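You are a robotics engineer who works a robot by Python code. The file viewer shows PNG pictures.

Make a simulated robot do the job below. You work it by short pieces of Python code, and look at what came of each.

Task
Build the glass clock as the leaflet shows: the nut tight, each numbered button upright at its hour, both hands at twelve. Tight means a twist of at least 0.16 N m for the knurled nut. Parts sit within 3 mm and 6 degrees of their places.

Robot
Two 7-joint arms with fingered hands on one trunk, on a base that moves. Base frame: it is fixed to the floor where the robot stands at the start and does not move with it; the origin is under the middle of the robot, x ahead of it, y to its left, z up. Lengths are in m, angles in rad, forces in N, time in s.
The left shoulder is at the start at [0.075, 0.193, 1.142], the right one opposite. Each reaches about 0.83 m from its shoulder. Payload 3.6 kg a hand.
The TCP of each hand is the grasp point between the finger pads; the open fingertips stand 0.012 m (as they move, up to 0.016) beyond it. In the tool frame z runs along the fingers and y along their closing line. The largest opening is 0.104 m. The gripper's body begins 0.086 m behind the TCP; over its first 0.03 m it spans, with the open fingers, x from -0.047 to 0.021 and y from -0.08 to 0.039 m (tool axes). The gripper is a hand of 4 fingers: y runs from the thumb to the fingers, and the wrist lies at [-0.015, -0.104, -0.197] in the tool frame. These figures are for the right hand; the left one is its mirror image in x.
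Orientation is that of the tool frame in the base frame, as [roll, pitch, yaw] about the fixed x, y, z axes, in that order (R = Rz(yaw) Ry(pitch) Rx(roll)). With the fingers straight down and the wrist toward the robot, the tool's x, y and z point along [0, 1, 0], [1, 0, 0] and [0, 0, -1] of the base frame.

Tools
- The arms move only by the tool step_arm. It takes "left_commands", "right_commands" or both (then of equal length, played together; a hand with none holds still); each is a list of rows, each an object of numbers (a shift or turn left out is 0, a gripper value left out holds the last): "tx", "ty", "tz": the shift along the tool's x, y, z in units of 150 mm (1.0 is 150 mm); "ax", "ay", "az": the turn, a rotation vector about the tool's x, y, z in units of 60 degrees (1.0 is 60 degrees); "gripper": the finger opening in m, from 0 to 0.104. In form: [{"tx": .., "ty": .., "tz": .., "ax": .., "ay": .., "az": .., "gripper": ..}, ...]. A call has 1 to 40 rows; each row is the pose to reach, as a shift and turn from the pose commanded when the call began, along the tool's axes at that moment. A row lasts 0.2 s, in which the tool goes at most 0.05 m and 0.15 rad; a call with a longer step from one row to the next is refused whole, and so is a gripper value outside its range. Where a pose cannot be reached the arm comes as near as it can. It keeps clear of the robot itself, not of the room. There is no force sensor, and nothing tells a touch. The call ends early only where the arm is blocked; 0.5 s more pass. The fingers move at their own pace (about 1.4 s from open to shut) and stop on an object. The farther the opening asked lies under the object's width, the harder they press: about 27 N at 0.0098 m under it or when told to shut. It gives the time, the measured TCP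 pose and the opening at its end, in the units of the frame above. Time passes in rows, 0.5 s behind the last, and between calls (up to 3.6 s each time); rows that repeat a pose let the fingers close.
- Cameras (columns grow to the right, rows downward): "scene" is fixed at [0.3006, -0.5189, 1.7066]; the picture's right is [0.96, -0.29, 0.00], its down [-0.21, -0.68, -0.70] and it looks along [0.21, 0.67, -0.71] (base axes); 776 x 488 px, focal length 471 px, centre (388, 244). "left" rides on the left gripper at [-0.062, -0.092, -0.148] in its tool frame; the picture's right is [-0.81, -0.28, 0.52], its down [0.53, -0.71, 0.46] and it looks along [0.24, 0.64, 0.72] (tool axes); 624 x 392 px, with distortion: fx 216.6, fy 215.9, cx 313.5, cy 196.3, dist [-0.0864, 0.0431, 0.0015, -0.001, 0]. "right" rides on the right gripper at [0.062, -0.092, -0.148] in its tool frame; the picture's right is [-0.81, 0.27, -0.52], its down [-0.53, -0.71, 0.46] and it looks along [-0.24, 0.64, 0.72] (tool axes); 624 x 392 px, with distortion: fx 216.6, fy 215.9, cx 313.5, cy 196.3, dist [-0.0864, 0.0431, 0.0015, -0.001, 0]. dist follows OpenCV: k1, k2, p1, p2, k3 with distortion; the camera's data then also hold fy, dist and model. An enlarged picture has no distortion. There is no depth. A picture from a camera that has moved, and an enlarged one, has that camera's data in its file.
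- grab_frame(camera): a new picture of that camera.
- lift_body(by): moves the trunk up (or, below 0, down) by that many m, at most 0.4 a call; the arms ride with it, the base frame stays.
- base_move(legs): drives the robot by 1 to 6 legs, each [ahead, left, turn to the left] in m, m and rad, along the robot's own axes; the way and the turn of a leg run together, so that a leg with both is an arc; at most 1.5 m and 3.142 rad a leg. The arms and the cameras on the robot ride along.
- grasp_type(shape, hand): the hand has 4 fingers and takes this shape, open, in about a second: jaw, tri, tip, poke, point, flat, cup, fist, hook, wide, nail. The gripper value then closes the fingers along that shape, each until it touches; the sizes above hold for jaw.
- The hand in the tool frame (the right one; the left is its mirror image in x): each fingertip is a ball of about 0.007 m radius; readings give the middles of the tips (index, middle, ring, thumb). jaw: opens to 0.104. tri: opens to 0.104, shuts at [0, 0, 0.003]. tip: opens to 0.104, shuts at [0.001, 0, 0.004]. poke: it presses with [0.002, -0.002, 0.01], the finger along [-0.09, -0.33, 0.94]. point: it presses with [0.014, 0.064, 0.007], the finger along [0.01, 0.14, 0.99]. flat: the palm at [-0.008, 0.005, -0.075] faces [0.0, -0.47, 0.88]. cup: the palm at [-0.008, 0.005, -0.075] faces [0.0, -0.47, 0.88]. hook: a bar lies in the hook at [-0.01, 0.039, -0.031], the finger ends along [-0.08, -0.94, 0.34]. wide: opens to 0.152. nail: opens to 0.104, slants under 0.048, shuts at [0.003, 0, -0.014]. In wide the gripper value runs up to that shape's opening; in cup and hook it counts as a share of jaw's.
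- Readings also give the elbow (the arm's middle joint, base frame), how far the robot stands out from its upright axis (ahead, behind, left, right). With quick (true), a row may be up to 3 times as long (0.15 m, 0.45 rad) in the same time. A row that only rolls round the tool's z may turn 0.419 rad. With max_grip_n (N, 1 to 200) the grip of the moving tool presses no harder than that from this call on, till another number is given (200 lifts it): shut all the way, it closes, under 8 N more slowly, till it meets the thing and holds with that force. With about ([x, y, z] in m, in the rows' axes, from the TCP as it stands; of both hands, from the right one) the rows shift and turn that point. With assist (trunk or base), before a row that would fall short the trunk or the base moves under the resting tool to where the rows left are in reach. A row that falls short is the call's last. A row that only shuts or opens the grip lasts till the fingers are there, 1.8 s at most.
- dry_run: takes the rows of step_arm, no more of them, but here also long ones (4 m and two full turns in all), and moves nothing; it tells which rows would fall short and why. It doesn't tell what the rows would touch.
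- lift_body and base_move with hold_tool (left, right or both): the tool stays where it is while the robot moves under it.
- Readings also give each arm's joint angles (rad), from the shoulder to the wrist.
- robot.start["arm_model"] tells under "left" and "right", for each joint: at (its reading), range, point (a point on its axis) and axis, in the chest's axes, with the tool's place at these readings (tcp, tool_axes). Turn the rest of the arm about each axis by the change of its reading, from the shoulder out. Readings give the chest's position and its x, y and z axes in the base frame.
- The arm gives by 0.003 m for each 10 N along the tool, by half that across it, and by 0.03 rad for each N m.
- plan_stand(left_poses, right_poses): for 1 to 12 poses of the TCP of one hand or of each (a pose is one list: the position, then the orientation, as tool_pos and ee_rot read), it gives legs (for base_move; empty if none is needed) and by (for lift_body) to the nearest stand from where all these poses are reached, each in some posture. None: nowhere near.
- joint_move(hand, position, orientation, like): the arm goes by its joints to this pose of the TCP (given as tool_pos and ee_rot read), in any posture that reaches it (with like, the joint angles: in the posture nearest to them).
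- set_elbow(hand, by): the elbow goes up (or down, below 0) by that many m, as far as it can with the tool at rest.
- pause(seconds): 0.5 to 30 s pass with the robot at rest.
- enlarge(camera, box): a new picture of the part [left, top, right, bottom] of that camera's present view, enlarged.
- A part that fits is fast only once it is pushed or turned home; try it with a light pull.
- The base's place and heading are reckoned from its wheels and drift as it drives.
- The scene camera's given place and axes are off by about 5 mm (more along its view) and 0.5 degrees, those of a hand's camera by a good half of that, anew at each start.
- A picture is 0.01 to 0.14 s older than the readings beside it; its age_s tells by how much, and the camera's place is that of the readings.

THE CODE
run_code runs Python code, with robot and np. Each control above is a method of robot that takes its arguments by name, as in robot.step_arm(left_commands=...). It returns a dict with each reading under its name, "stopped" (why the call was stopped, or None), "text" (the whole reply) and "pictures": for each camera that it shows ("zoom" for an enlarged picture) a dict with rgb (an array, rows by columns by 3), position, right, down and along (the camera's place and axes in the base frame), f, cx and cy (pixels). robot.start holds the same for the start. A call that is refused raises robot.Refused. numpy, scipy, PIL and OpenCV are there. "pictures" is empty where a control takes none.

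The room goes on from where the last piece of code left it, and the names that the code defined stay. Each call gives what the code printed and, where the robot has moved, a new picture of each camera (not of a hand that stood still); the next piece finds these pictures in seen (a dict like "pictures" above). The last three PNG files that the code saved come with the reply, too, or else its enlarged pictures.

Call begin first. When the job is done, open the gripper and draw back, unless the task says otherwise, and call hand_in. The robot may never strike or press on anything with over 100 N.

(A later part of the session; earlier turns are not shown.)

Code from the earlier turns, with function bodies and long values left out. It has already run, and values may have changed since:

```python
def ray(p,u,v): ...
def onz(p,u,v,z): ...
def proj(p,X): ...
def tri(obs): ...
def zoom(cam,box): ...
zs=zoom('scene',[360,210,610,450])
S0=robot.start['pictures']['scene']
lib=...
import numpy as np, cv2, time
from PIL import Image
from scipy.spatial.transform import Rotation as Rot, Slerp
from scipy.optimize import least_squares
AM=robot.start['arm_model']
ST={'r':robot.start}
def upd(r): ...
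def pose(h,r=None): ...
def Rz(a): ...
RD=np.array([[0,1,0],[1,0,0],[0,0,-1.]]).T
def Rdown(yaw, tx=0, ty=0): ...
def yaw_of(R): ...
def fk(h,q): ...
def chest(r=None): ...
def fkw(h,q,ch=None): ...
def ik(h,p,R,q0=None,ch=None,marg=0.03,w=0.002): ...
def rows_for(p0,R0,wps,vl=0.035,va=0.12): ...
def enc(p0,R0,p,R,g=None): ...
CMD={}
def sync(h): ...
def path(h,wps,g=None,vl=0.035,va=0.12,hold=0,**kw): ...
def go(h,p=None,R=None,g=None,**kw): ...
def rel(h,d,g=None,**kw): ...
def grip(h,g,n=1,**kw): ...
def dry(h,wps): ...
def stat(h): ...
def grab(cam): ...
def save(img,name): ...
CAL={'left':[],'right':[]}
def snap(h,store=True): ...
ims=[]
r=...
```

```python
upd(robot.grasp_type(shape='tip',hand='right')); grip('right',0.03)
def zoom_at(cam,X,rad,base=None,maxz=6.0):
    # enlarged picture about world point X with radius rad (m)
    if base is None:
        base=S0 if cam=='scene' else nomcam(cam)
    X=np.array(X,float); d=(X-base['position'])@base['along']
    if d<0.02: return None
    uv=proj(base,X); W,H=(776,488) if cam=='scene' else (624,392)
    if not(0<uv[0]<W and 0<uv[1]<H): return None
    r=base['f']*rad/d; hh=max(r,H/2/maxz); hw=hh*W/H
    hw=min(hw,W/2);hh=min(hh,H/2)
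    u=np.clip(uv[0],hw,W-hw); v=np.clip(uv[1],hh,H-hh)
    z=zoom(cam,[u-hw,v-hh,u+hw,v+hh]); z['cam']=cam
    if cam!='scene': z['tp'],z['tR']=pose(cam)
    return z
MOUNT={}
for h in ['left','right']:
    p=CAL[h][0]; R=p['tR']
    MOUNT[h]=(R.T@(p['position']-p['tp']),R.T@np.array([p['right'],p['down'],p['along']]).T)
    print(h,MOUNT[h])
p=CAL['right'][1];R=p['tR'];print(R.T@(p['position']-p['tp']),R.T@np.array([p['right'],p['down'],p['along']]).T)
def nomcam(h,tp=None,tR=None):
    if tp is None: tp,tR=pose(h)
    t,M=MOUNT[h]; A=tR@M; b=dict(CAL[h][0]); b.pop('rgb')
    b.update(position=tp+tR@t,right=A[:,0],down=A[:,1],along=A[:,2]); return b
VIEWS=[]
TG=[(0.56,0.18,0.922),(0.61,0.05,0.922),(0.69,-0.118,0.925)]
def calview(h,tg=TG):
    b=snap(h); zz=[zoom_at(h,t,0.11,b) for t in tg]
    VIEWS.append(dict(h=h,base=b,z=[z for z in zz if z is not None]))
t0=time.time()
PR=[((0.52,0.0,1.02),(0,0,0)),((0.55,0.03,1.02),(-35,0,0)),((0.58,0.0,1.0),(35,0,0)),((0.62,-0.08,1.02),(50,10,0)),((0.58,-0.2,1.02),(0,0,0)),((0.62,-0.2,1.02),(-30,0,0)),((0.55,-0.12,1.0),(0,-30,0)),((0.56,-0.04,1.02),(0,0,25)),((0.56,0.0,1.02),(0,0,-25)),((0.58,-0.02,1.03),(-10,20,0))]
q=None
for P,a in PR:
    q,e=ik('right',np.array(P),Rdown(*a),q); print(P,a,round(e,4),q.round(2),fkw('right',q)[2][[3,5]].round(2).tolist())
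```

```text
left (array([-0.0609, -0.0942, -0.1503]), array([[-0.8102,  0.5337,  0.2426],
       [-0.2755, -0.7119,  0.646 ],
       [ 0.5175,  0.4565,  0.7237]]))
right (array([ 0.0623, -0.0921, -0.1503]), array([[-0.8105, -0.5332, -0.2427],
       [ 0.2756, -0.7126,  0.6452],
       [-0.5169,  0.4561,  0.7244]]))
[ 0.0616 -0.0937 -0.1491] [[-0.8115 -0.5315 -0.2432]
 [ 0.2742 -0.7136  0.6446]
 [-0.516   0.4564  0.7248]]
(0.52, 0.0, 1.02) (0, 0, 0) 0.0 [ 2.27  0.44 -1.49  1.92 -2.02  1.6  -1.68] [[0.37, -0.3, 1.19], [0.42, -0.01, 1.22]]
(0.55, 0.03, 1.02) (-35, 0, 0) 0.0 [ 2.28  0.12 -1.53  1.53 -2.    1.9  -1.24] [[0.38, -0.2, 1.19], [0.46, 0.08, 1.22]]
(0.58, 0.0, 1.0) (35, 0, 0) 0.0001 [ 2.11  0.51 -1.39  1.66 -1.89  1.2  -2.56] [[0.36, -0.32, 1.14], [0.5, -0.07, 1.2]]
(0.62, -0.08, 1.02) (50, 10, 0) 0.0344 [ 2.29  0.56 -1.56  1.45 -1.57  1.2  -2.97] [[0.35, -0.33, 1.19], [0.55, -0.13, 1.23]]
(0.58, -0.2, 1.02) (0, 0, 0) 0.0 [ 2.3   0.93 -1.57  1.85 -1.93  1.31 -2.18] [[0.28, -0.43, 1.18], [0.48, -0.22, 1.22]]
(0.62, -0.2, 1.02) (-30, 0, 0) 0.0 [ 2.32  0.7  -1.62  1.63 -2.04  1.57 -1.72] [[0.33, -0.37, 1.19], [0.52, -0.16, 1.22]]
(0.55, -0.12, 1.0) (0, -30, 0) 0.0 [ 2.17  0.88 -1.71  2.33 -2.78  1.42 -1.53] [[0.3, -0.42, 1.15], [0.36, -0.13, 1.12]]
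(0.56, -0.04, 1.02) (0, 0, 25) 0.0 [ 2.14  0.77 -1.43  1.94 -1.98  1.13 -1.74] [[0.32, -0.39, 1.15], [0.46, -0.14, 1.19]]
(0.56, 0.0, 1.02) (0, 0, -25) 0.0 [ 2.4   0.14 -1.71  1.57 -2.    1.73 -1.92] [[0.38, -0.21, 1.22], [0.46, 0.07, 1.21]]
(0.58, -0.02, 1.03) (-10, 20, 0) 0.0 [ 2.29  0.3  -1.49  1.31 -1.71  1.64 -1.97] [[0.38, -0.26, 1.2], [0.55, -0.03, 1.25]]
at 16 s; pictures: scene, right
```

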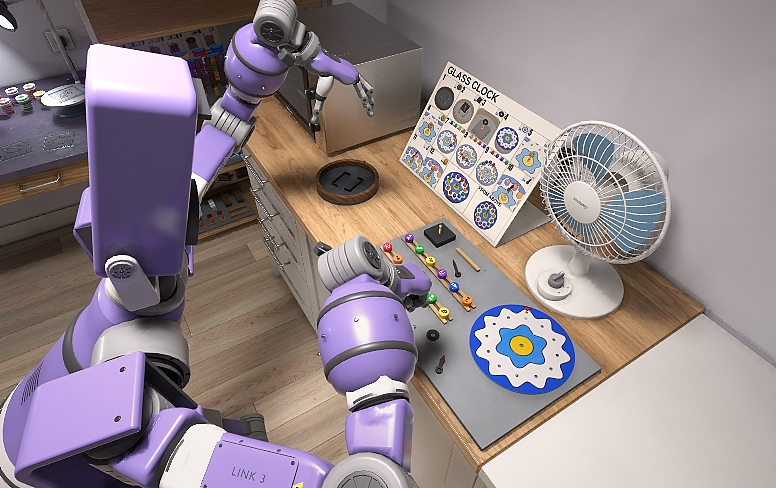

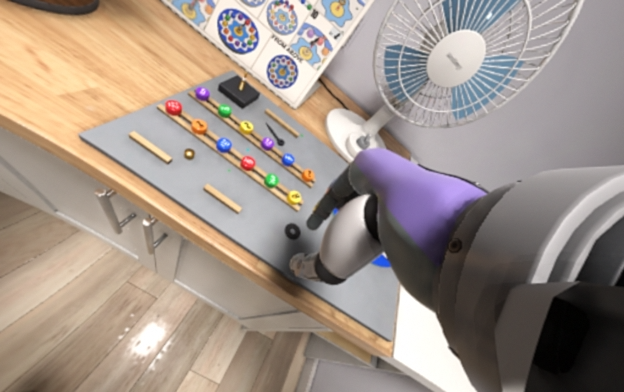

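```python
PR[3]=((0.60,-0.1,1.02),(35,10,0))
t0=time.time()
for P,a in PR:
    r=go('right',P,Rdown(*a),hold=2)
    calview('right'); stat('right')
    b=VIEWS[-1]['base']; Rc=CMD['right'][1]
    print('   cam in cmd frame',Rc.T@(b['position']-CMD['right'][0]),'in meas',b['tR'].T@(b['position']-b['tp']))
print(time.time()-t0)
save(np.vstack([np.hstack([v['base']['rgb'] for v in VIEWS[i:i+2]]) for i in (0,4,6)]),'a.png')
```

```text
right p=[0.5191 0.0003 1.0207] yaw=-0.0 z=[ 0.002 -0.    -1.   ] w=0.0262 q=[ 2.26  0.44 -1.48  1.92 -2.03  1.6  -1.68] elb=[ 0.37 -0.3   1.18] e=[-0.9  0.3  0.7] ea=[-0.   -0.09 -0.05]
   cam in cmd frame [ 0.0617 -0.0915 -0.15  ] in meas [ 0.0613 -0.0904 -0.1494]
right p=[0.5506 0.0309 1.0211] yaw=-34.8 z=[-0.002  0.    -1.   ] w=0.0262 q=[ 2.39  0.12 -1.66  1.53 -1.88  1.79 -1.2 ] elb=[ 0.38 -0.2   1.22] e=[0.6 0.9 1.1] ea=[0.01 0.11 0.18]
   cam in cmd frame [ 0.0612 -0.0907 -0.151 ] in meas [ 0.0602 -0.0907 -0.1498]
right p=[0.5811 0.0003 1.0002] yaw=35.0 z=[ 0.001 -0.    -1.   ] w=0.0262 q=[ 2.27  0.52 -1.6   1.66 -1.78  1.07 -2.52] elb=[ 0.36 -0.32  1.18] e=[1.1 0.3 0.2] ea=[-0.03 -0.06  0.02]
   cam in cmd frame [ 0.0619 -0.0928 -0.1498] in meas [ 0.0622 -0.0937 -0.1497]
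right p=[ 0.5996 -0.0993  1.0203] yaw=35.2 z=[-0.145 -0.096 -0.985] w=0.0262 q=[ 2.31  0.61 -1.58  1.45 -1.52  1.24 -2.89] elb=[ 0.34 -0.35  1.19] e=[-0.4  0.7  0.3] ea=[0.23 0.17 0.13]
   cam in cmd frame [ 0.0609 -0.0929 -0.1511] in meas [ 0.061  -0.0928 -0.1505]
right p=[ 0.5804 -0.1996  1.0202] yaw=0.0 z=[ 0.005 -0.003 -1.   ] w=0.0262 q=[ 2.36  0.93 -1.65  1.85 -1.92  1.27 -2.15] elb=[ 0.28 -0.43  1.19] e=[0.4 0.4 0.2] ea=[-0.17 -0.26  0.01]
   cam in cmd frame [ 0.0625 -0.0927 -0.1484] in meas [ 0.0617 -0.0924 -0.1488]
right p=[ 0.6203 -0.2003  1.0212] yaw=-30.1 z=[ 0.003 -0.005 -1.   ] w=0.0262 q=[ 2.37  0.7  -1.7   1.63 -2.01  1.52 -1.69] elb=[ 0.33 -0.38  1.2 ] e=[ 0.3 -0.3  1.2] ea=[-0.31 -0.19 -0.13]
   cam in cmd frame [ 0.0612 -0.0936 -0.1486] in meas [ 0.0606 -0.0934 -0.1481]
right p=[ 0.5521 -0.1197  1.0001] yaw=0.0 z=[ 0.505  0.001 -0.863] w=0.0262 q=[ 2.27  0.87 -1.83  2.33 -2.78  1.39 -1.46] elb=[ 0.3  -0.41  1.17] e=[2.1 0.3 0.1] ea=[ 0.06 -0.34  0.07]
   cam in cmd frame [ 0.0615 -0.0917 -0.1502] in meas [ 0.0615 -0.0926 -0.1516]
right p=[ 0.5604 -0.0393  1.0214] yaw=0.1 z=[ 0.     0.425 -0.905] w=0.0262 q=[ 2.27  0.77 -1.63  1.94 -1.95  1.   -1.68] elb=[ 0.32 -0.39  1.18] e=[0.4 0.7 1.4] ea=[ 0.15 -0.08  0.14]
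   cam in cmd frame [ 0.0623 -0.0919 -0.1504] in meas [ 0.0617 -0.0921 -0.1493]
right p=[0.5597 0.0012 1.0203] yaw=-0.1 z=[-0.    -0.426 -0.905] w=0.0262 q=[ 2.47  0.12 -1.84  1.56 -1.91  1.63 -1.88] elb=[ 0.37 -0.2   1.25] e=[-0.3  1.2  0.3] ea=[-0.21 -0.03 -0.09]
   cam in cmd frame [ 0.0622 -0.092  -0.1501] in meas [ 0.0606 -0.0918 -0.1495]
right p=[ 0.5799 -0.0193  1.0305] yaw=-10.1 z=[-0.337  0.059 -0.94 ] w=0.0262 q=[ 2.35  0.3  -1.63  1.31 -1.61  1.54 -1.96] elb=[ 0.37 -0.26  1.22] e=[-0.1  0.7  0.5] ea=[-0.05  0.04 -0.07]
   cam in cmd frame [ 0.063  -0.0934 -0.1506] in meas [ 0.0621 -0.0932 -0.1502]
74.8382215499878
at 34 s; pictures: scene, right, a.png
```

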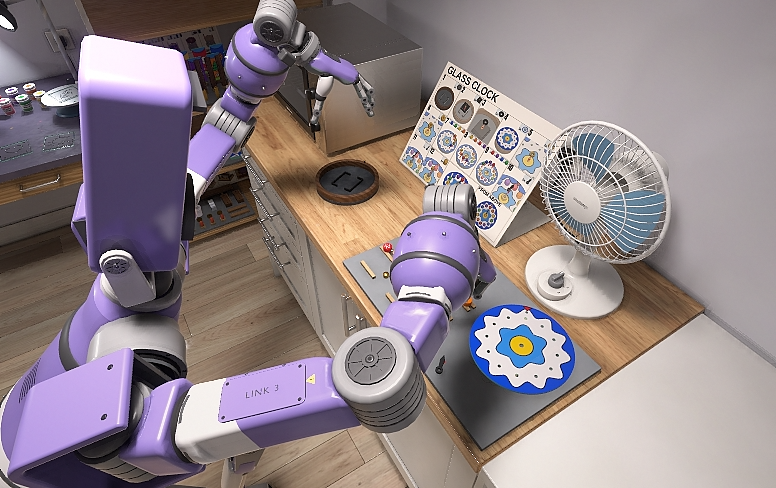

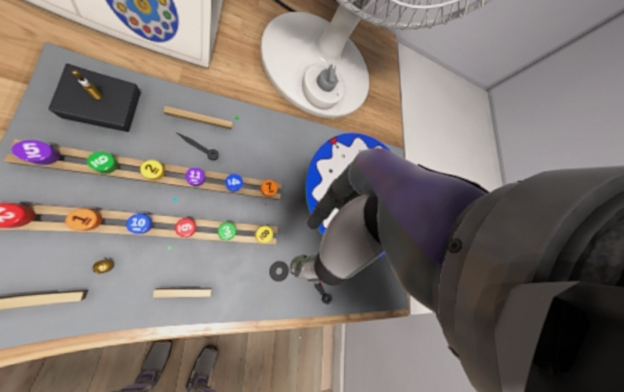

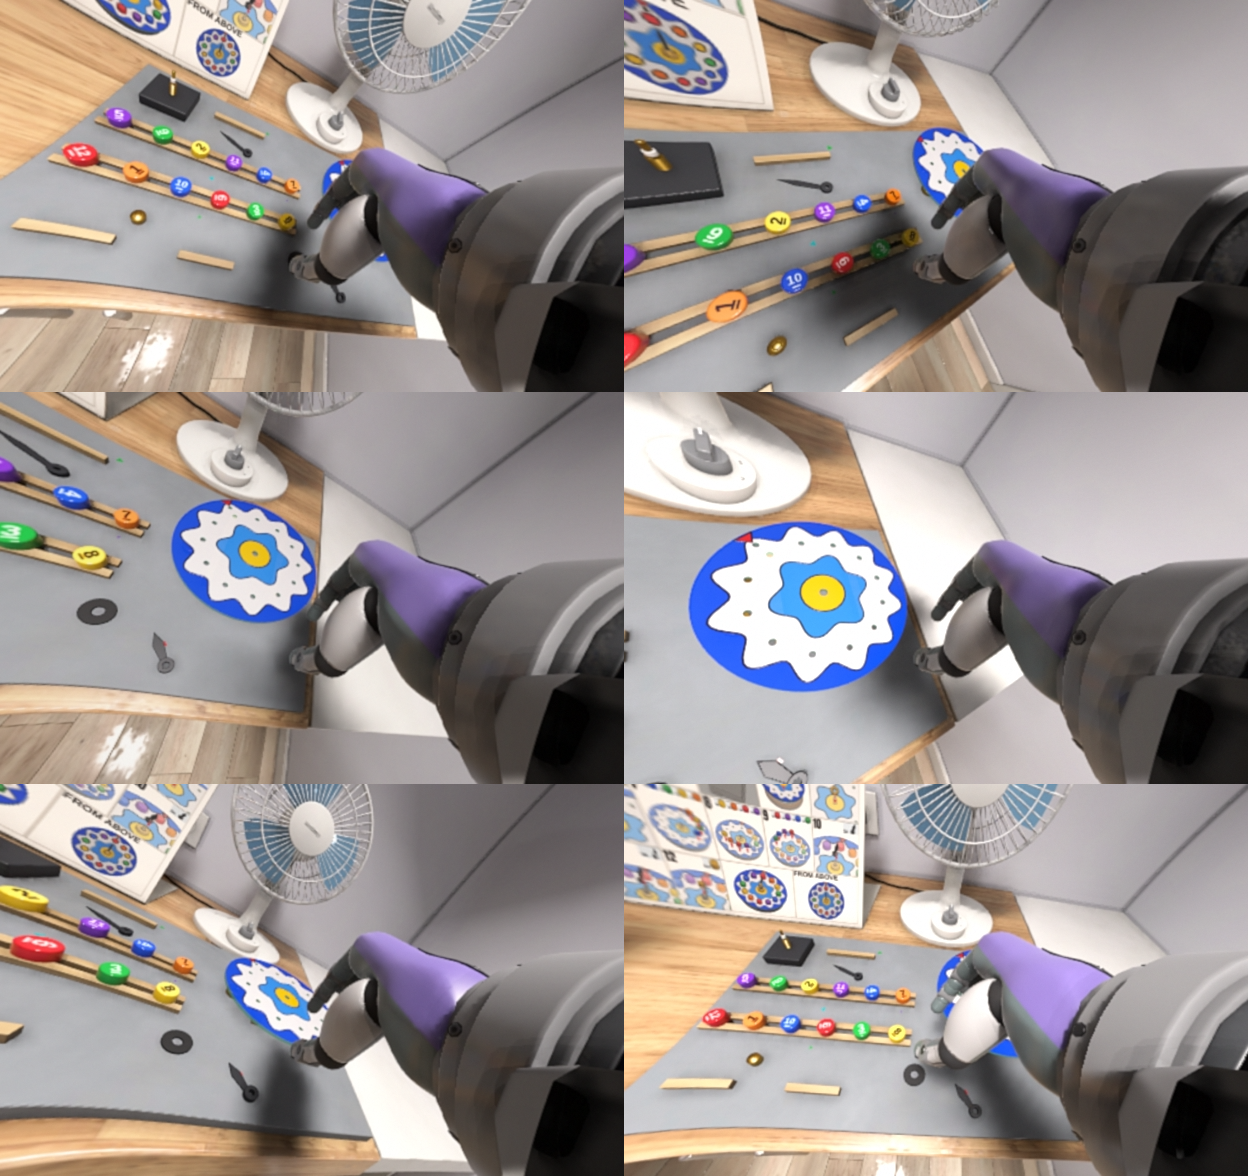

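```python
q=None
for P,a in [((0.54,-0.14,1.02),(0,-25,0)),((0.56,-0.18,0.98),(10,-45,0)),((0.56,-0.18,0.97),(20,-55,0))]:
    q,e=ik('right',np.array(P),Rdown(*a),q); print(P,a,round(e,4),q.round(2),fkw('right',q)[2][[3,5]].round(2).tolist(),nomcam('right',np.array(P),Rdown(*a))['position'])
print(dry('right',[((0.54,-0.14,1.02),Rdown(0,-25)),((0.56,-0.18,0.98),Rdown(10,-45))]))
```

```text
(0.54, -0.14, 1.02) (0, -25, 0) 0.0001 [ 2.22  0.96 -1.67  2.34 -2.6   1.37 -1.62] [[0.28, -0.43, 1.17], [0.36, -0.15, 1.15]] [ 0.393  -0.0777  1.1173]
(0.56, -0.18, 0.98) (10, -45, 0) 0.0039 [ 0.66  0.37 -0.03  2.3  -2.83  0.95 -2.97] [[0.14, -0.3, 0.86], [0.35, -0.24, 1.05]] [ 0.3804 -0.1484  1.0211]
(0.56, -0.18, 0.97) (20, -55, 0) 0.0 [ 0.54  0.59 -0.07  2.19 -2.66  0.45 -2.97] [[0.11, -0.36, 0.88], [0.36, -0.27, 1.0]] [ 0.3734 -0.1817  0.9807]
right hand would fall short: row 4, 5 (row 4: joint 5 at its end (1 is at the shoulder); short by 0.008 m and 0.052 rad; another posture of the arm reaches the last pose; with assist the robot looks for a place from which the rows are in reach)
right fingertips at the last pose, as now bent (base frame): [[0.579, -0.176, 0.993], [0.527, -0.195, 1.011], [0.522, -0.212, 1.014], [0.547, -0.182, 0.962]]
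at 34 s; pictures: scene
```

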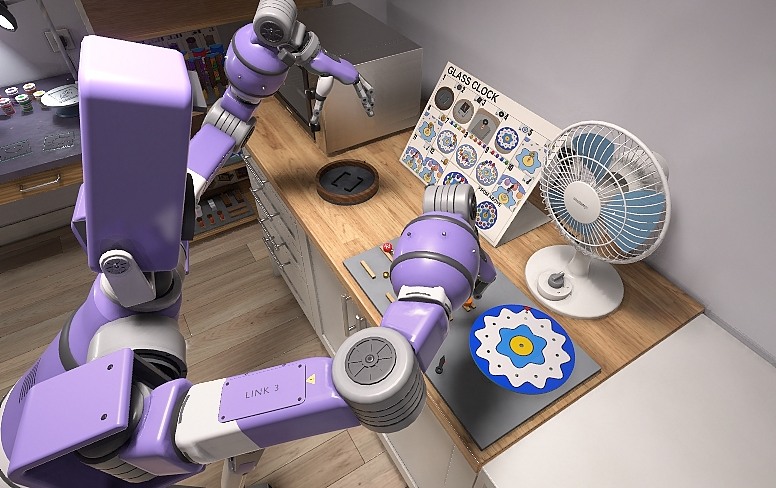

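```python
U=np.array([np.cos(np.radians(14.2)),np.sin(np.radians(14.2)),0]); V=np.array([-U[1],U[0],0]); Z=np.array([0,0,1.])
rng=np.random.default_rng(0); best=[]
D0=np.array([0.692,-0.118,0.92])
for i in range(4000):
    P=np.array([rng.uniform(.45,.62),rng.uniform(-.3,0.05),rng.uniform(.965,1.0)]); a=(rng.uniform(-60,30),rng.uniform(-50,-10),rng.uniform(-50,10))
    R=Rdown(*a); c=nomcam('right',P,R); uv=proj(c,D0)
    if not(70<uv[0]<270 and 40<uv[1]<350) or (D0-c['position'])@c['along']<0.1: continue
    w=P+R@[-0.015,-0.104,-0.197]
    if w[2]<1.02 or c['position'][2]<0.975: continue
    d=c['position']-D0; el=np.degrees(np.arctan2(d[2],np.hypot(d[0],d[1])))
    best.append((el,P,a,c['position'],uv))
best.sort(key=lambda x:x[0]); n=0
for el,P,a,c,uv in best[:120]:
    q,e=ik('right',P,Rdown(*a),marg=0.1,w=0.004)
    if e<0.001 and q[0]>1.6:
        print(round(el,1),P.round(3),np.round(a),c.round(3),uv.round(),q.round(2)); n+=1
        if n>6: break
```

```text
8.2 [0.545 0.023 0.991] [-14. -43. -47.] [0.398 0.138 0.976] [265. 260.] [ 2.45 -0.19 -2.19  1.78 -2.39  1.9  -1.57]
8.3 [ 0.511 -0.037  0.991] [-16. -46. -44.] [0.366 0.079 0.975] [256. 222.] [ 2.59 -0.16 -2.32  2.07 -2.29  1.91 -1.27]
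8.4 [ 0.497 -0.042  0.988] [  8. -39. -50.] [0.32  0.017 0.978] [268. 250.] [ 2.5   0.14 -2.27  2.34 -2.76  1.87 -1.6 ]
8.7 [ 0.49  -0.084  0.976] [-20. -44. -33.] [0.355 0.045 0.978] [255. 188.] [ 2.63 -0.11 -2.39  2.22 -2.23  1.91 -0.93]
8.8 [ 0.474 -0.083  0.979] [-16. -43. -37.] [0.334 0.041 0.98 ] [258. 187.] [ 2.65 -0.12 -2.38  2.28 -2.21  1.91 -0.96]
8.9 [0.498 0.002 0.99 ] [-16. -43. -41.] [0.356 0.124 0.985] [267. 232.] [ 2.59 -0.25 -2.24  1.98 -2.17  1.91 -1.24]
9.0 [0.528 0.004 0.993] [-19. -41. -48.] [0.396 0.136 0.982] [261. 230.] [ 2.52 -0.24 -2.22  1.78 -2.19  1.91 -1.5 ]
at 34 s; pictures: none, as the robot has not moved
```

```python
P=np.array([0.53,-0.07,0.995]);R=Rdown(-15,-40,-36)
print(nomcam('right',P,R)['position'],P+R@[-0.015,-0.104,-0.197],proj(nomcam('right',P,R),D0))
wp=[((0.54,-0.05,1.04),Rdown(-12,-15,-20)),(P,R)]
t=dry('right',wp); print(t)
if 'fall short' not in t:
    path('right',wp,hold=2); stat('right'); calview('right')
    z=zoom_at('right',D0,0.07); save(z['rgb'],'a.png'); zlow1=z
```

```text
[0.3901 0.0537 1.0036] [0.3404 0.0194 1.0718] [256.3804 210.6   ]
every row is in reach
right fingertips at the last pose, as now bent (base frame): [[0.551, -0.068, 1.004], [0.502, -0.049, 1.028], [0.492, -0.057, 1.04], [0.513, -0.075, 0.982]]
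right p=[ 0.5299 -0.0686  0.9963] yaw=11.2 z=[ 0.505 -0.6   -0.621] w=0.0262 q=[ 2.52  0.11 -2.21  2.11 -2.44  1.91 -1.34] elb=[ 0.37 -0.2   1.26] e=[-0.1  1.4  1.3] ea=[ 0.12 -0.06  0.02]
at 37 s; pictures: scene, right, a.png
```

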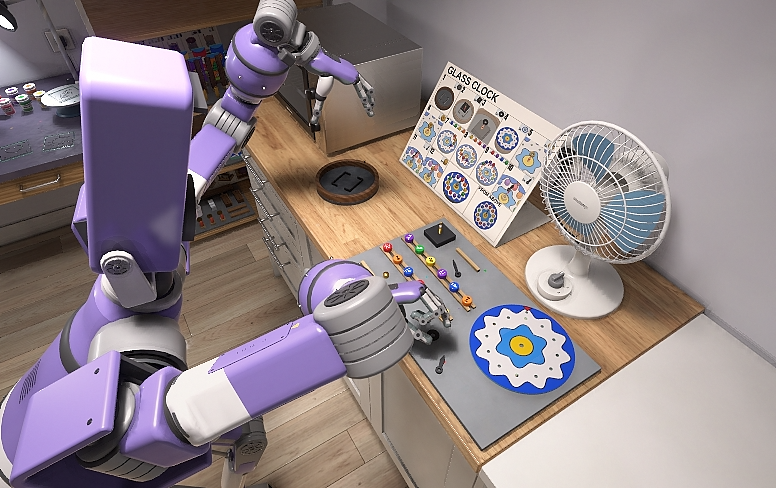

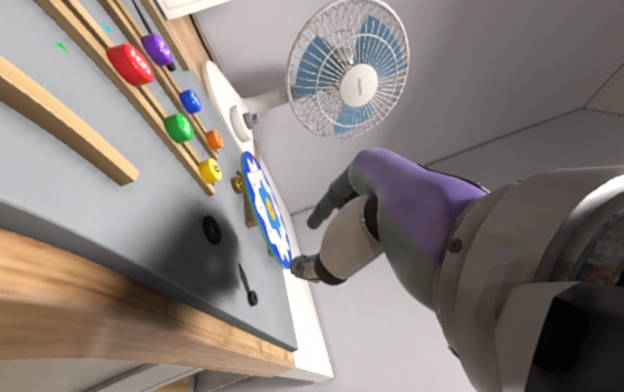

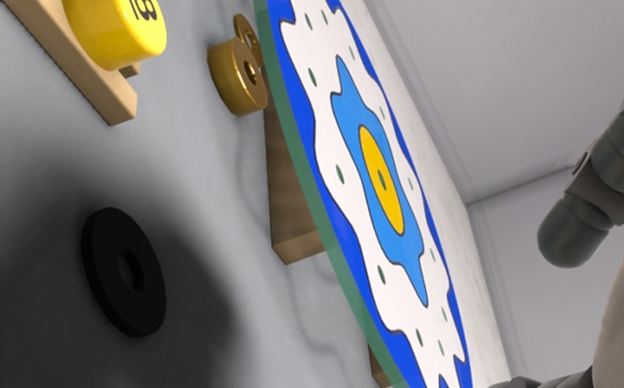

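```python
def virt(p,X,rad,size=500,up=Z,aspect=1.0):
    # upright virtual picture from the same place, looking at X
    o=np.array(p['position']); a=np.array(X)-o; d=np.linalg.norm(a); a/=d
    r=np.cross(a,up); r/=np.linalg.norm(r); dn=np.cross(a,r); f=size/2*d/rad; W=int(size*aspect)
    uu,vv=np.meshgrid(np.arange(W)-W/2,np.arange(size)-size/2)
    Pn=o+a+uu.reshape(-1,1)/f*r+vv.reshape(-1,1)/f*dn
    m=projf(p,Pn).reshape(size,W,2).astype(np.float32)
    return dict(rgb=cv2.remap(p['rgb'],m[...,0],m[...,1],cv2.INTER_CUBIC),position=o,right=r,down=dn,along=a,f=f,cx=W/2,cy=size/2)
def projf(p,X):
    X=np.atleast_2d(X)-p['position']; zc=np.maximum(X@p['along'],1e-4); x=X@p['right']/zc; y=X@p['down']/zc
    if p.get('dist') is not None:
        k1,k2,p1,p2,k3=p['dist']; r2=x*x+y*y; k=1+k1*r2+k2*r2*r2
        x,y=x*k+2*p1*x*y+p2*(r2+2*x*x), y*k+p1*(r2+2*y*y)+2*p2*x*y
    return np.stack([p['f']*x+p['cx'],p.get('fy',p['f'])*y+p['cy']],1)
def top(p,C,rad,size=400,upyaw=0.0):
    # plan view of the plane z=C[2]; picture's up is heading upyaw
    a=Rz(upyaw)[:,0]; l=Rz(upyaw)[:,1]; s=2*rad/size
    uu,vv=np.meshgrid(np.arange(size)-(size-1)/2,np.arange(size)-(size-1)/2)
    Pn=np.array(C)-uu.reshape(-1,1)*s*l-vv.reshape(-1,1)*s*a
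    m=projf(p,Pn).reshape(size,size,2).astype(np.float32)
    return cv2.remap(p['rgb'],m[...,0],m[...,1],cv2.INTER_LINEAR)
def top2w(C,rad,size,u,v,upyaw=0.0):
    s=2*rad/size; return np.array(C)-(u-(size-1)/2)*s*Rz(upyaw)[:,1]-(v-(size-1)/2)*s*Rz(upyaw)[:,0]
z=VIEWS[-1]['z'][-1]; vlow=virt(z,D0,0.06,450,aspect=2.2); save(vlow['rgb'],'a.png')
path('right',[((0.54,-0.08,1.05),Rdown(-12,-15,-20)),((0.48,-0.25,1.08),Rdown(0))]); stat('right')
PL=[((0.50,0.33,1.06),(0,0,0)),((0.53,0.22,1.02),(0,0,0)),((0.55,0.15,1.02),(30,0,0)),((0.57,0.2,1.02),(-35,0,0)),((0.58,0.04,1.02),(0,0,0)),((0.60,0.0,1.01),(-30,0,0)),((0.55,0.2,1.0),(0,-28,0)),((0.56,0.2,1.02),(0,0,-25)),((0.56,0.2,1.02),(0,0,25)),((0.58,0.2,1.04),(10,20,0))]
q=None
for P,a in PL:
    q,e=ik('left',np.array(P),Rdown(*a),q); print(P,a,round(e,4),q.round(2),fkw('left',q)[2][[3,5]].round(2).tolist())
```

```text
right p=[ 0.4798 -0.251   1.0809] yaw=0.2 z=[ 0.005 -0.001 -1.   ] w=0.0262 q=[ 2.57  1.23 -1.66  2.15 -1.75  1.4  -2.2 ] elb=[ 0.19 -0.48  1.2 ] e=[-0.2 -1.   0.9] ea=[-0.06 -0.26  0.18]
(0.5, 0.33, 1.06) (0, 0, 0) 0.0 [ 1.63  1.27 -0.64  2.    1.26 -1.55  0.6 ] [[0.18, 0.48, 1.12], [0.4, 0.34, 1.26]]
(0.53, 0.22, 1.02) (0, 0, 0) 0.0 [ 1.67  0.95 -0.8   2.05  1.01 -1.65  0.85] [[0.26, 0.43, 1.08], [0.43, 0.24, 1.22]]
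(0.55, 0.15, 1.02) (30, 0, 0) 0.0 [ 1.93  0.64 -1.13  1.92  0.86 -1.98  1.5 ] [[0.34, 0.36, 1.12], [0.45, 0.11, 1.22]]
(0.57, 0.2, 1.02) (-35, 0, 0) 0.0001 [ 1.73  0.89 -0.83  1.74  1.34 -1.41  0.1 ] [[0.28, 0.42, 1.09], [0.49, 0.27, 1.22]]
(0.58, 0.04, 1.02) (0, 0, 0) 0.0 [ 1.85  0.4  -1.02  1.75  0.79 -1.77  1.03] [[0.37, 0.29, 1.09], [0.48, 0.06, 1.22]]
(0.6, 0.0, 1.01) (-30, 0, 0) 0.0 [ 1.82  0.36 -0.98  1.58  0.97 -1.48  0.48] [[0.37, 0.28, 1.08], [0.52, 0.07, 1.21]]
(0.55, 0.2, 1.0) (0, -28, 0) 0.0001 [ 1.31  1.02 -0.75  2.32  0.38 -1.33  1.05] [[0.22, 0.45, 1.03], [0.37, 0.21, 1.13]]
(0.56, 0.2, 1.02) (0, 0, -25) 0.0 [ 1.42  0.92 -0.5   1.89  1.19 -1.4   0.81] [[0.25, 0.43, 1.04], [0.46, 0.3, 1.19]]
(0.56, 0.2, 1.02) (0, 0, 25) 0.0 [ 1.81  0.66 -1.02  1.93  0.65 -1.96  0.69] [[0.33, 0.36, 1.09], [0.46, 0.13, 1.21]]
(0.58, 0.2, 1.04) (10, 20, 0) 0.0 [ 1.86  0.57 -0.79  1.46  1.   -1.98  0.75] [[0.34, 0.34, 1.1], [0.55, 0.21, 1.26]]
at 39 s; pictures: scene, right, a.png
```

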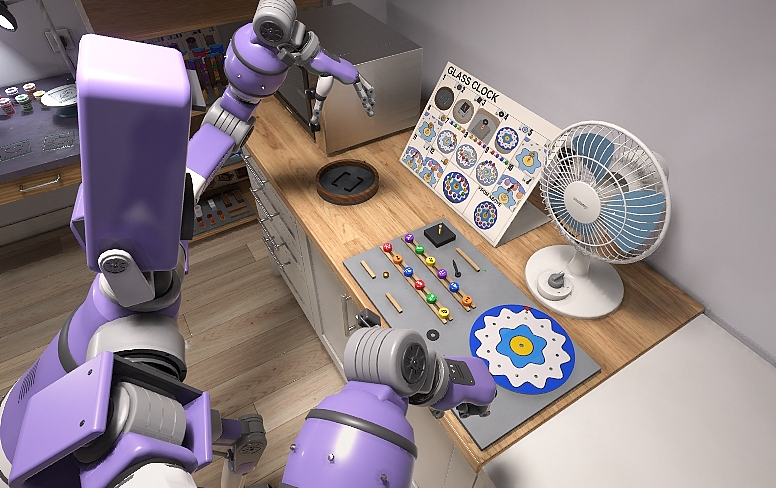

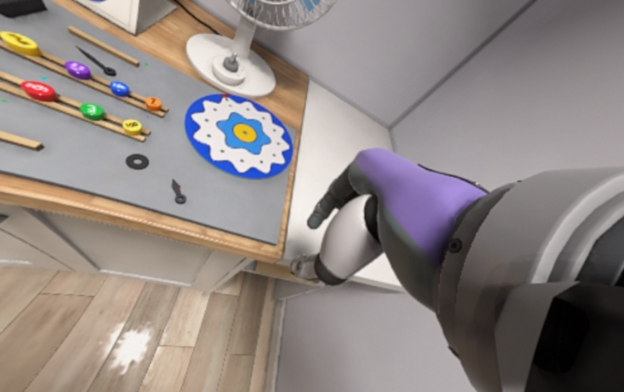

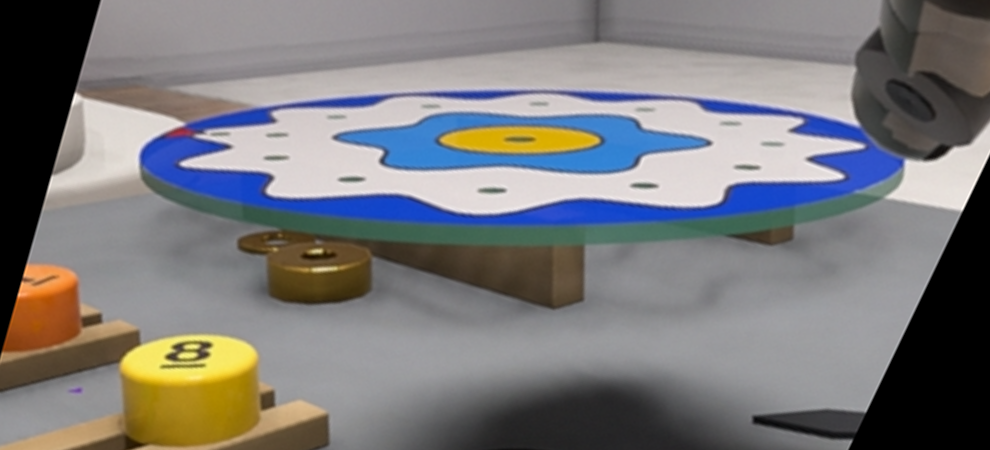

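```python
calview('right')
upd(robot.grasp_type(shape='tip',hand='left')); grip('left',0.03)
for P,a in PL:
    r=go('left',P,Rdown(*a),hold=2)
    if r.get('off'): break
    calview('left'); VIEWS[-1]['cmd']=CMD['left']; stat('left')
k=0
for v in VIEWS:
    if v['h']=='right' and k<10: v['cmd']=(np.array(PR[k][0]),Rdown(*PR[k][1])); k+=1
VIEWS[10]['cmd']=(np.array([0.53,-0.07,0.995]),Rdown(-15,-40,-36)); VIEWS[11]['cmd']=CMD['right']
print(len(VIEWS))
```

```text
left p=[0.5006 0.331  1.0599] yaw=0.1 z=[-0.002 -0.001 -1.   ] w=0.0303 q=[ 1.71  1.29 -0.74  2.    1.28 -1.52  0.61] elb=[0.18 0.49 1.12] e=[ 0.6  1.  -0.1] ea=[-0.06  0.09  0.07]
left p=[0.5298 0.2207 1.0201] yaw=0.1 z=[-0.002 -0.001 -1.   ] w=0.0303 q=[ 1.72  0.98 -0.85  2.06  1.03 -1.63  0.87] elb=[0.26 0.44 1.09] e=[-0.2  0.7  0.1] ea=[-0.06  0.09  0.07]
left p=[0.5498 0.1502 1.0211] yaw=30.1 z=[-0.001 -0.    -1.   ] w=0.0303 q=[ 1.96  0.64 -1.16  1.92  0.89 -1.97  1.52] elb=[0.34 0.36 1.12] e=[-0.2  0.2  1.1] ea=[-0.02  0.03  0.09]
left p=[0.5691 0.2009 1.0201] yaw=-35.1 z=[ 0.001  0.003 -1.   ] w=0.0303 q=[ 1.87  0.96 -1.04  1.74  1.42 -1.29  0.12] elb=[0.27 0.43 1.12] e=[-0.9  0.9  0.1] ea=[ 0.16 -0.07 -0.05]
left p=[0.5812 0.0397 1.0212] yaw=-0.4 z=[ 0.003  0.003 -1.   ] w=0.0303 q=[ 2.01  0.46 -1.22  1.75  0.93 -1.65  1.14] elb=[0.36 0.31 1.13] e=[ 1.2 -0.3  1.2] ea=[ 0.17 -0.15 -0.39]
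left p=[ 0.6003 -0.0007  1.0103] yaw=-30.2 z=[ 0.004  0.004 -1.   ] w=0.0303 q=[ 1.97  0.43 -1.19  1.58  1.1  -1.35  0.56] elb=[0.37 0.3  1.12] e=[ 0.3 -0.7  0.3] ea=[ 0.2  -0.22 -0.18]
left p=[0.5492 0.1998 1.    ] yaw=-0.2 z=[ 0.47  -0.002 -0.883] w=0.0303 q=[ 1.63  1.13 -1.13  2.33  0.39 -1.25  1.24] elb=[0.22 0.46 1.09] e=[-0.8 -0.2  0. ] ea=[-0.   -0.05 -0.22]
left p=[0.5595 0.2009 1.0219] yaw=-0.1 z=[-0.001 -0.418 -0.909] w=0.0303 q=[ 1.79  1.11 -1.03  1.9   1.35 -1.13  0.9 ] elb=[0.23 0.46 1.11] e=[-0.5  0.9  1.9] ea=[ 0.31  0.03 -0.12]
left p=[0.5596 0.2014 1.0201] yaw=-0.1 z=[ 0.001  0.422 -0.906] w=0.0303 q=[ 2.07  0.74 -1.35  1.93  0.85 -1.8   0.86] elb=[0.33 0.38 1.15] e=[-0.4  1.4  0.1] ea=[-0.02 -0.03 -0.06]
left p=[0.5803 0.1998 1.0407] yaw=9.8 z=[-0.333 -0.06  -0.941] w=0.0303 q=[ 2.08  0.69 -1.16  1.46  1.27 -1.78  0.85] elb=[0.33 0.37 1.15] e=[ 0.3 -0.2  0.7] ea=[-0.08 -0.22 -0.19]
22
at 61 s; pictures: scene, left, 152_zoom.png, 153_zoom.png, 154_zoom.png
```

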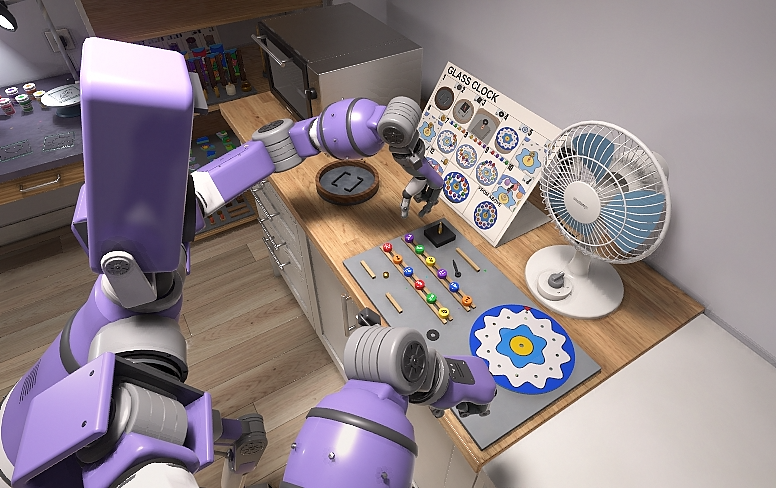

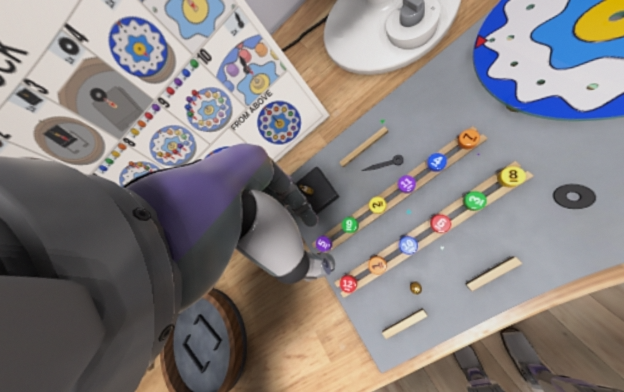

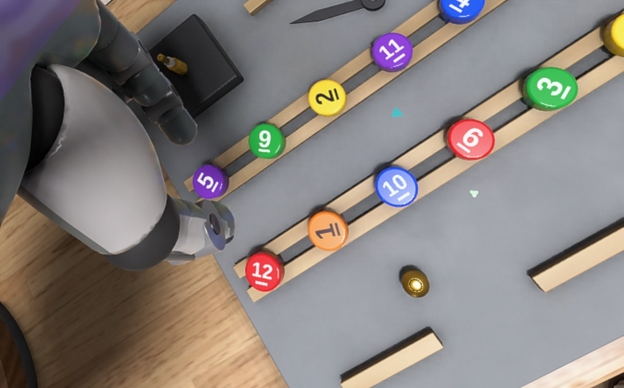

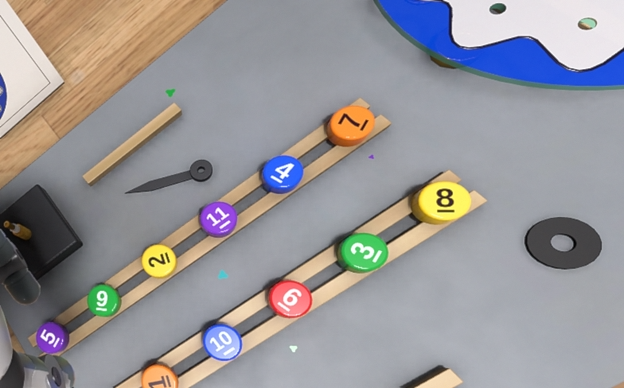

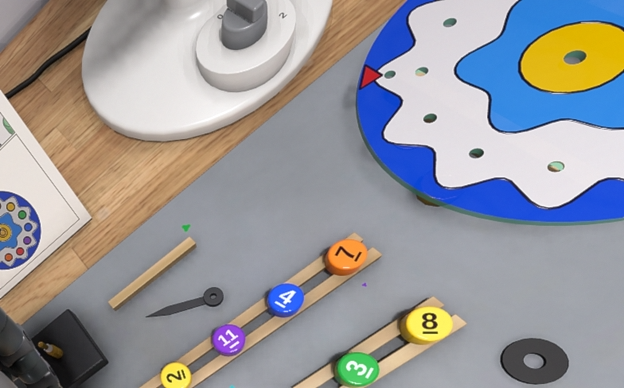

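```python
zd=VIEWS[4]['z'][-1]
print(tri([(vlow,520,140),(zs,462,274),(VIEWS[-1]['z'][-1],575,57)]))
A=top(VIEWS[-1]['z'][0],(0.57,0.16,0.923),0.11,550,14.2); B=top(VIEWS[-1]['z'][1],(0.60,0.06,0.923),0.11,550,14.2)
Cc=top(zd,(0.68,-0.12,0.935),0.11,550,14.2); Dd=top(zs,(0.68,-0.12,0.935),0.11,550,14.2)
save(np.vstack([np.hstack([A,B]),np.hstack([Cc,Dd])]),'a.png')
```

```text
(array([ 0.6892, -0.1231,  0.9398]), array([0.0032, 0.0044, 0.004 ]))
at 61 s; pictures: a.png
```

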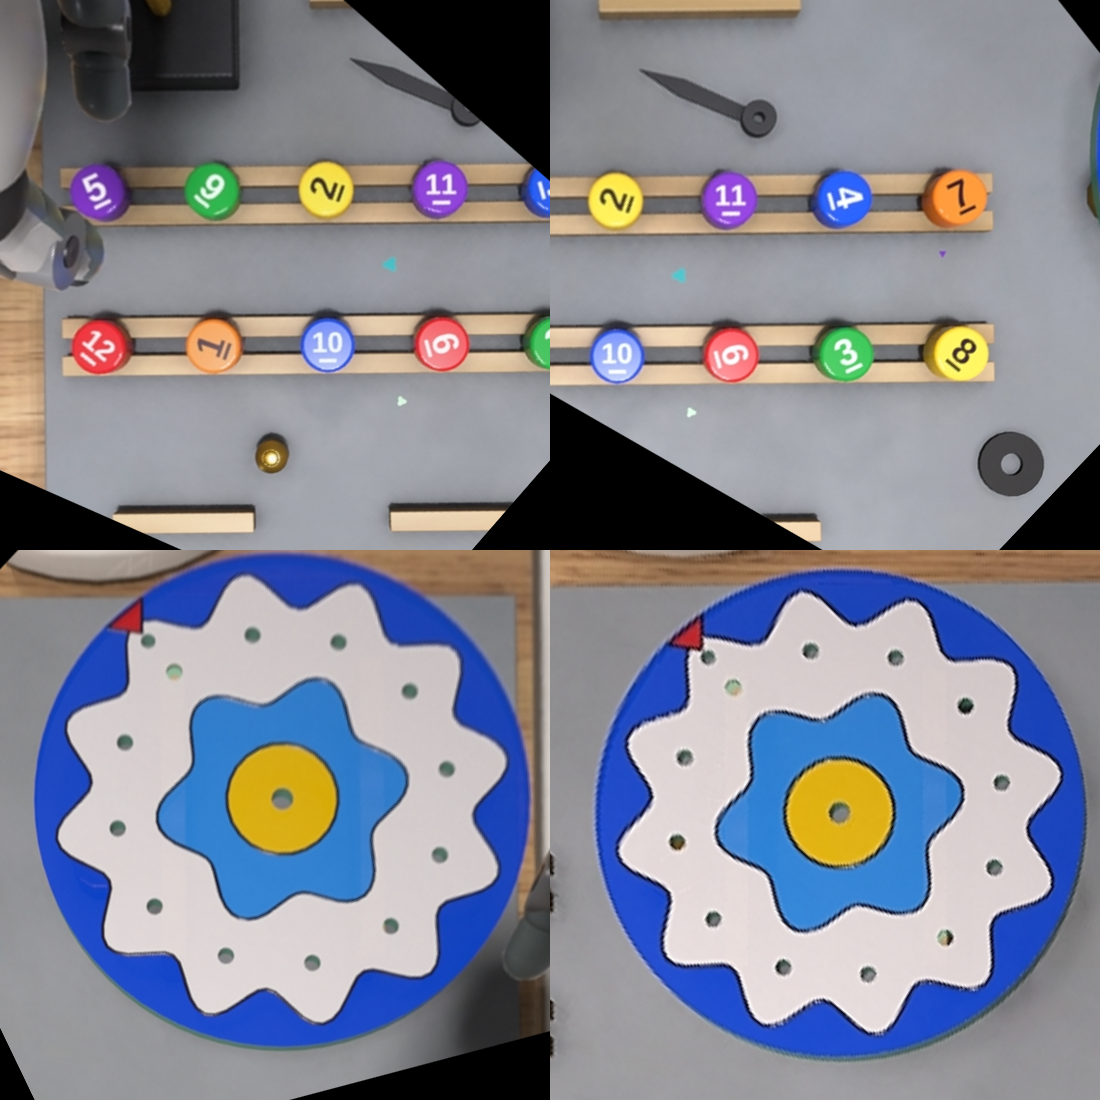

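```python
SC=[zoom('scene',b) for b in ([370,225,500,307],[385,262,515,344],[460,298,590,400])]
BT={}
for n,uv in {5:(97,189),9:(211,189),2:(326,188),11:(440,187),12:(99,345),1:(213,344),10:(327,343),6:(441,342)}.items(): BT[n]=(top2w((0.57,0.16,0.923),0.11,550,*uv,14.2),VIEWS[-1]['z'][0])
for n,uv in {4:(294,198),7:(408,197),3:(295,353),8:(409,352)}.items(): BT[n]=(top2w((0.60,0.06,0.923),0.11,550,*uv,14.2),VIEWS[-1]['z'][1])
FE={('b',n):v for n,v in BT.items()}
for i,uv in enumerate([(245,578),(358,586),(456,650),(505,762),(495,876),(432,974),(323,1021),(210,1012),(108,948),(59,837),(68,720),(133,622),(320,680),(405,780),(368,893),(246,915),(160,818),(197,702)]):
    FE[('d',i)]=(top2w((0.68,-0.12,0.935),0.11,550,uv[0],uv[1]-550,14.2),zd)
RES=0.00015
def gray(im): return cv2.GaussianBlur(im.astype(np.float32)@np.array([.4,.4,.2],np.float32),(0,0),1.5)
TM={k:gray(top(p,X,RES*45.5,91)) for k,(X,p) in FE.items()}
def match(p,X,T,srch=0.012,upyaw=0):
    n=T.shape[0]+2*int(srch/RES); rad=RES*n/2
    uv=projf(p,X)[0]; H,W=p['rgb'].shape[:2]
    if not(8<uv[0]<W-8 and 8<uv[1]<H-8): return None
    I=gray(top(p,X,rad,n,upyaw)); c=cv2.matchTemplate(I,T,cv2.TM_CCOEFF_NORMED)
    _,mx,_,(x,y)=cv2.minMaxLoc(c)
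    if not(0<x<c.shape[1]-1 and 0<y<c.shape[0]-1): return None
    dx=0.5*(c[y,x-1]-c[y,x+1])/(c[y,x-1]-2*c[y,x]+c[y,x+1]); dy=0.5*(c[y-1,x]-c[y+1,x])/(c[y-1,x]-2*c[y,x]+c[y+1,x])
    h=(T.shape[0]-1)/2
    return top2w(X,rad,n,x+dx+h,y+dy+h,upyaw),mx
def campose(p): return np.array(p['position'],float),Rot.from_matrix(np.array([p['right'],p['down'],p['along']]).T).as_matrix()
OBS=[]
for vi,v in enumerate(VIEWS+[dict(h='scene',z=SC)]):
    for k,(X,_) in FE.items():
        bst=None
        for z in v['z']:
            m=match(z,X,TM[k])
            if m and m[1]>0.8 and (bst is None or m[1]>bst[0][1]): bst=(m,z)
        if bst:
            (Y,s),z=bst; o,A=campose(z); c=A.T@(Y-o); OBS.append((vi,k,c/np.linalg.norm(c),s))
from collections import Counter
print(len(OBS),sorted(Counter(o[0] for o in OBS).items()))
keys=list(FE); NV=len(VIEWS)
def se3(x): return x[:3],Rot.from_rotvec(x[3:]).as_matrix()
def runBA(mode,sp=0.0007,sr=0.002,verbose=True):
    base=[]
    for v in VIEWS:
        if mode=='cam': base.append(campose(v['base']))
        else:
            tp,tR=v['cmd'] if mode=='cmd' else (v['base']['tp'],v['base']['tR'])
            t,M=MNOM[v['h']]; base.append((tp+tR@t,tR@M))
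    base.append(campose(SC[0]))
    vi=np.array([o[0] for o in OBS]); ki=np.array([keys.index(o[1]) for o in OBS]); dd=np.array([o[2] for o in OBS])
    def cams(x):
        O=[];As=[]
        for i,(o,A) in enumerate(base):
            if i<NV:
                h=VIEWS[i]['h']; t,R=se3(x[0:6] if h=='left' else x[6:12]); e,E=se3(x[18+6*i:24+6*i])
                tcp=o+A@(-MNOM[h][1].T@MNOM[h][0])
                O.append(tcp+e+E@(o+A@t-tcp)); As.append(E@A@R)
            else:
                t,R=se3(x[12:18]); O.append(o+A@t); As.append(A@R)
        return np.array(O),np.array(As)
    def f(x):
        O,As=cams(x); X=x[18+6*NV:].reshape(-1,3)
        c=np.einsum('nji,nj->ni',As[vi],X[ki]-O[vi]); d=np.linalg.norm(c,axis=1,keepdims=True)
        r=(c-dd*d)/0.00015; r=r/np.sqrt(np.sqrt(1+(r*r).sum(1,keepdims=True)/4))
        e=x[18:18+6*NV].reshape(-1,6)/np.r_[[sp]*3,[sr]*3]
        return np.r_[r.ravel(),e.ravel(),x[:18]/np.tile(np.r_[[0.005]*3,[0.01]*3],3)]
    x0=np.r_[np.zeros(18+6*NV),np.array([FE[k][0] for k in keys]).ravel()]
    s=least_squares(f,x0,x_scale=0.001,max_nfev=30); x=s.x
    r=s.fun[:3*len(OBS)].reshape(-1,3); e=x[18:18+6*NV].reshape(-1,6)
    if verbose:
        print(mode,'cost',round(s.cost),'med res mm',np.median(np.linalg.norm(r,axis=1))*0.15,'pose sd',e.std(0)*1000)
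        print(' L',x[:6]*1000,'\n R',x[6:12]*1000,'\n S',x[12:18]*1000)
    return x,cams(x)
MNOM={}
for h in ['left','right']:
    vs=[v for v in VIEWS if v['h']==h]
    MNOM[h]=(np.mean([v['base']['tR'].T@(v['base']['position']-v['base']['tp']) for v in vs],0),Rot.from_matrix([v['base']['tR'].T@campose(v['base'])[1] for v in vs]).mean().as_matrix()); print(h,MNOM[h][0])
BA={m:runBA(m) for m in ['cam','meas','cmd']}
```

```text
408 [(0, 17), (1, 25), (2, 24), (3, 23), (4, 22), (5, 18), (6, 2), (7, 17), (8, 19), (9, 19), (10, 3), (11, 25), (12, 13), (13, 17), (14, 11), (15, 17), (16, 28), (17, 24), (18, 1), (19, 22), (20, 12), (21, 19), (22, 30)]
left [-0.062  -0.0936 -0.1489]
right [ 0.0613 -0.0923 -0.1495]
cam cost 1801 med res mm 0.06301373176941498 pose sd [0.6713 1.1978 1.0345 1.9321 1.37   1.5388]
 L [ 2.1502 -1.6155 -0.8835 -0.8775  0.6327  5.6355] 
 R [ 0.8941 -1.9561 -2.9476  4.0726  2.7608  0.5528] 
 S [-1.2076 -1.0782  0.2467  9.7363  1.6956 -2.7284]
meas cost 1805 med res mm 0.06157732953146091 pose sd [0.6793 1.0487 0.9766 1.937  1.4611 1.7439]
 L [ 1.0698 -0.5603 -0.8657 -0.7787  0.9033  3.8043] 
 R [ 0.2754 -2.4987 -3.4412  4.3522  3.4373 -1.2561] 
 S [-1.2219 -2.4718 -3.5312  8.6546  1.2014 -4.0884]
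cmd cost 1821 med res mm 0.06320821655971866 pose sd [0.5721 1.0685 0.94   2.3959 1.8888 2.225 ]
 L [ 2.0786 -1.0101  0.0794 -1.3326  0.7434  7.1061] 
 R [-0.0281 -2.2696 -2.28    4.9689  2.9594 -0.9176] 
 S [ 0.2785 -0.8715  0.9313  9.1233  0.3607 -2.489 ]
at 61 s; pictures: 156_zoom.png, 157_zoom.png, 158_zoom.png
```

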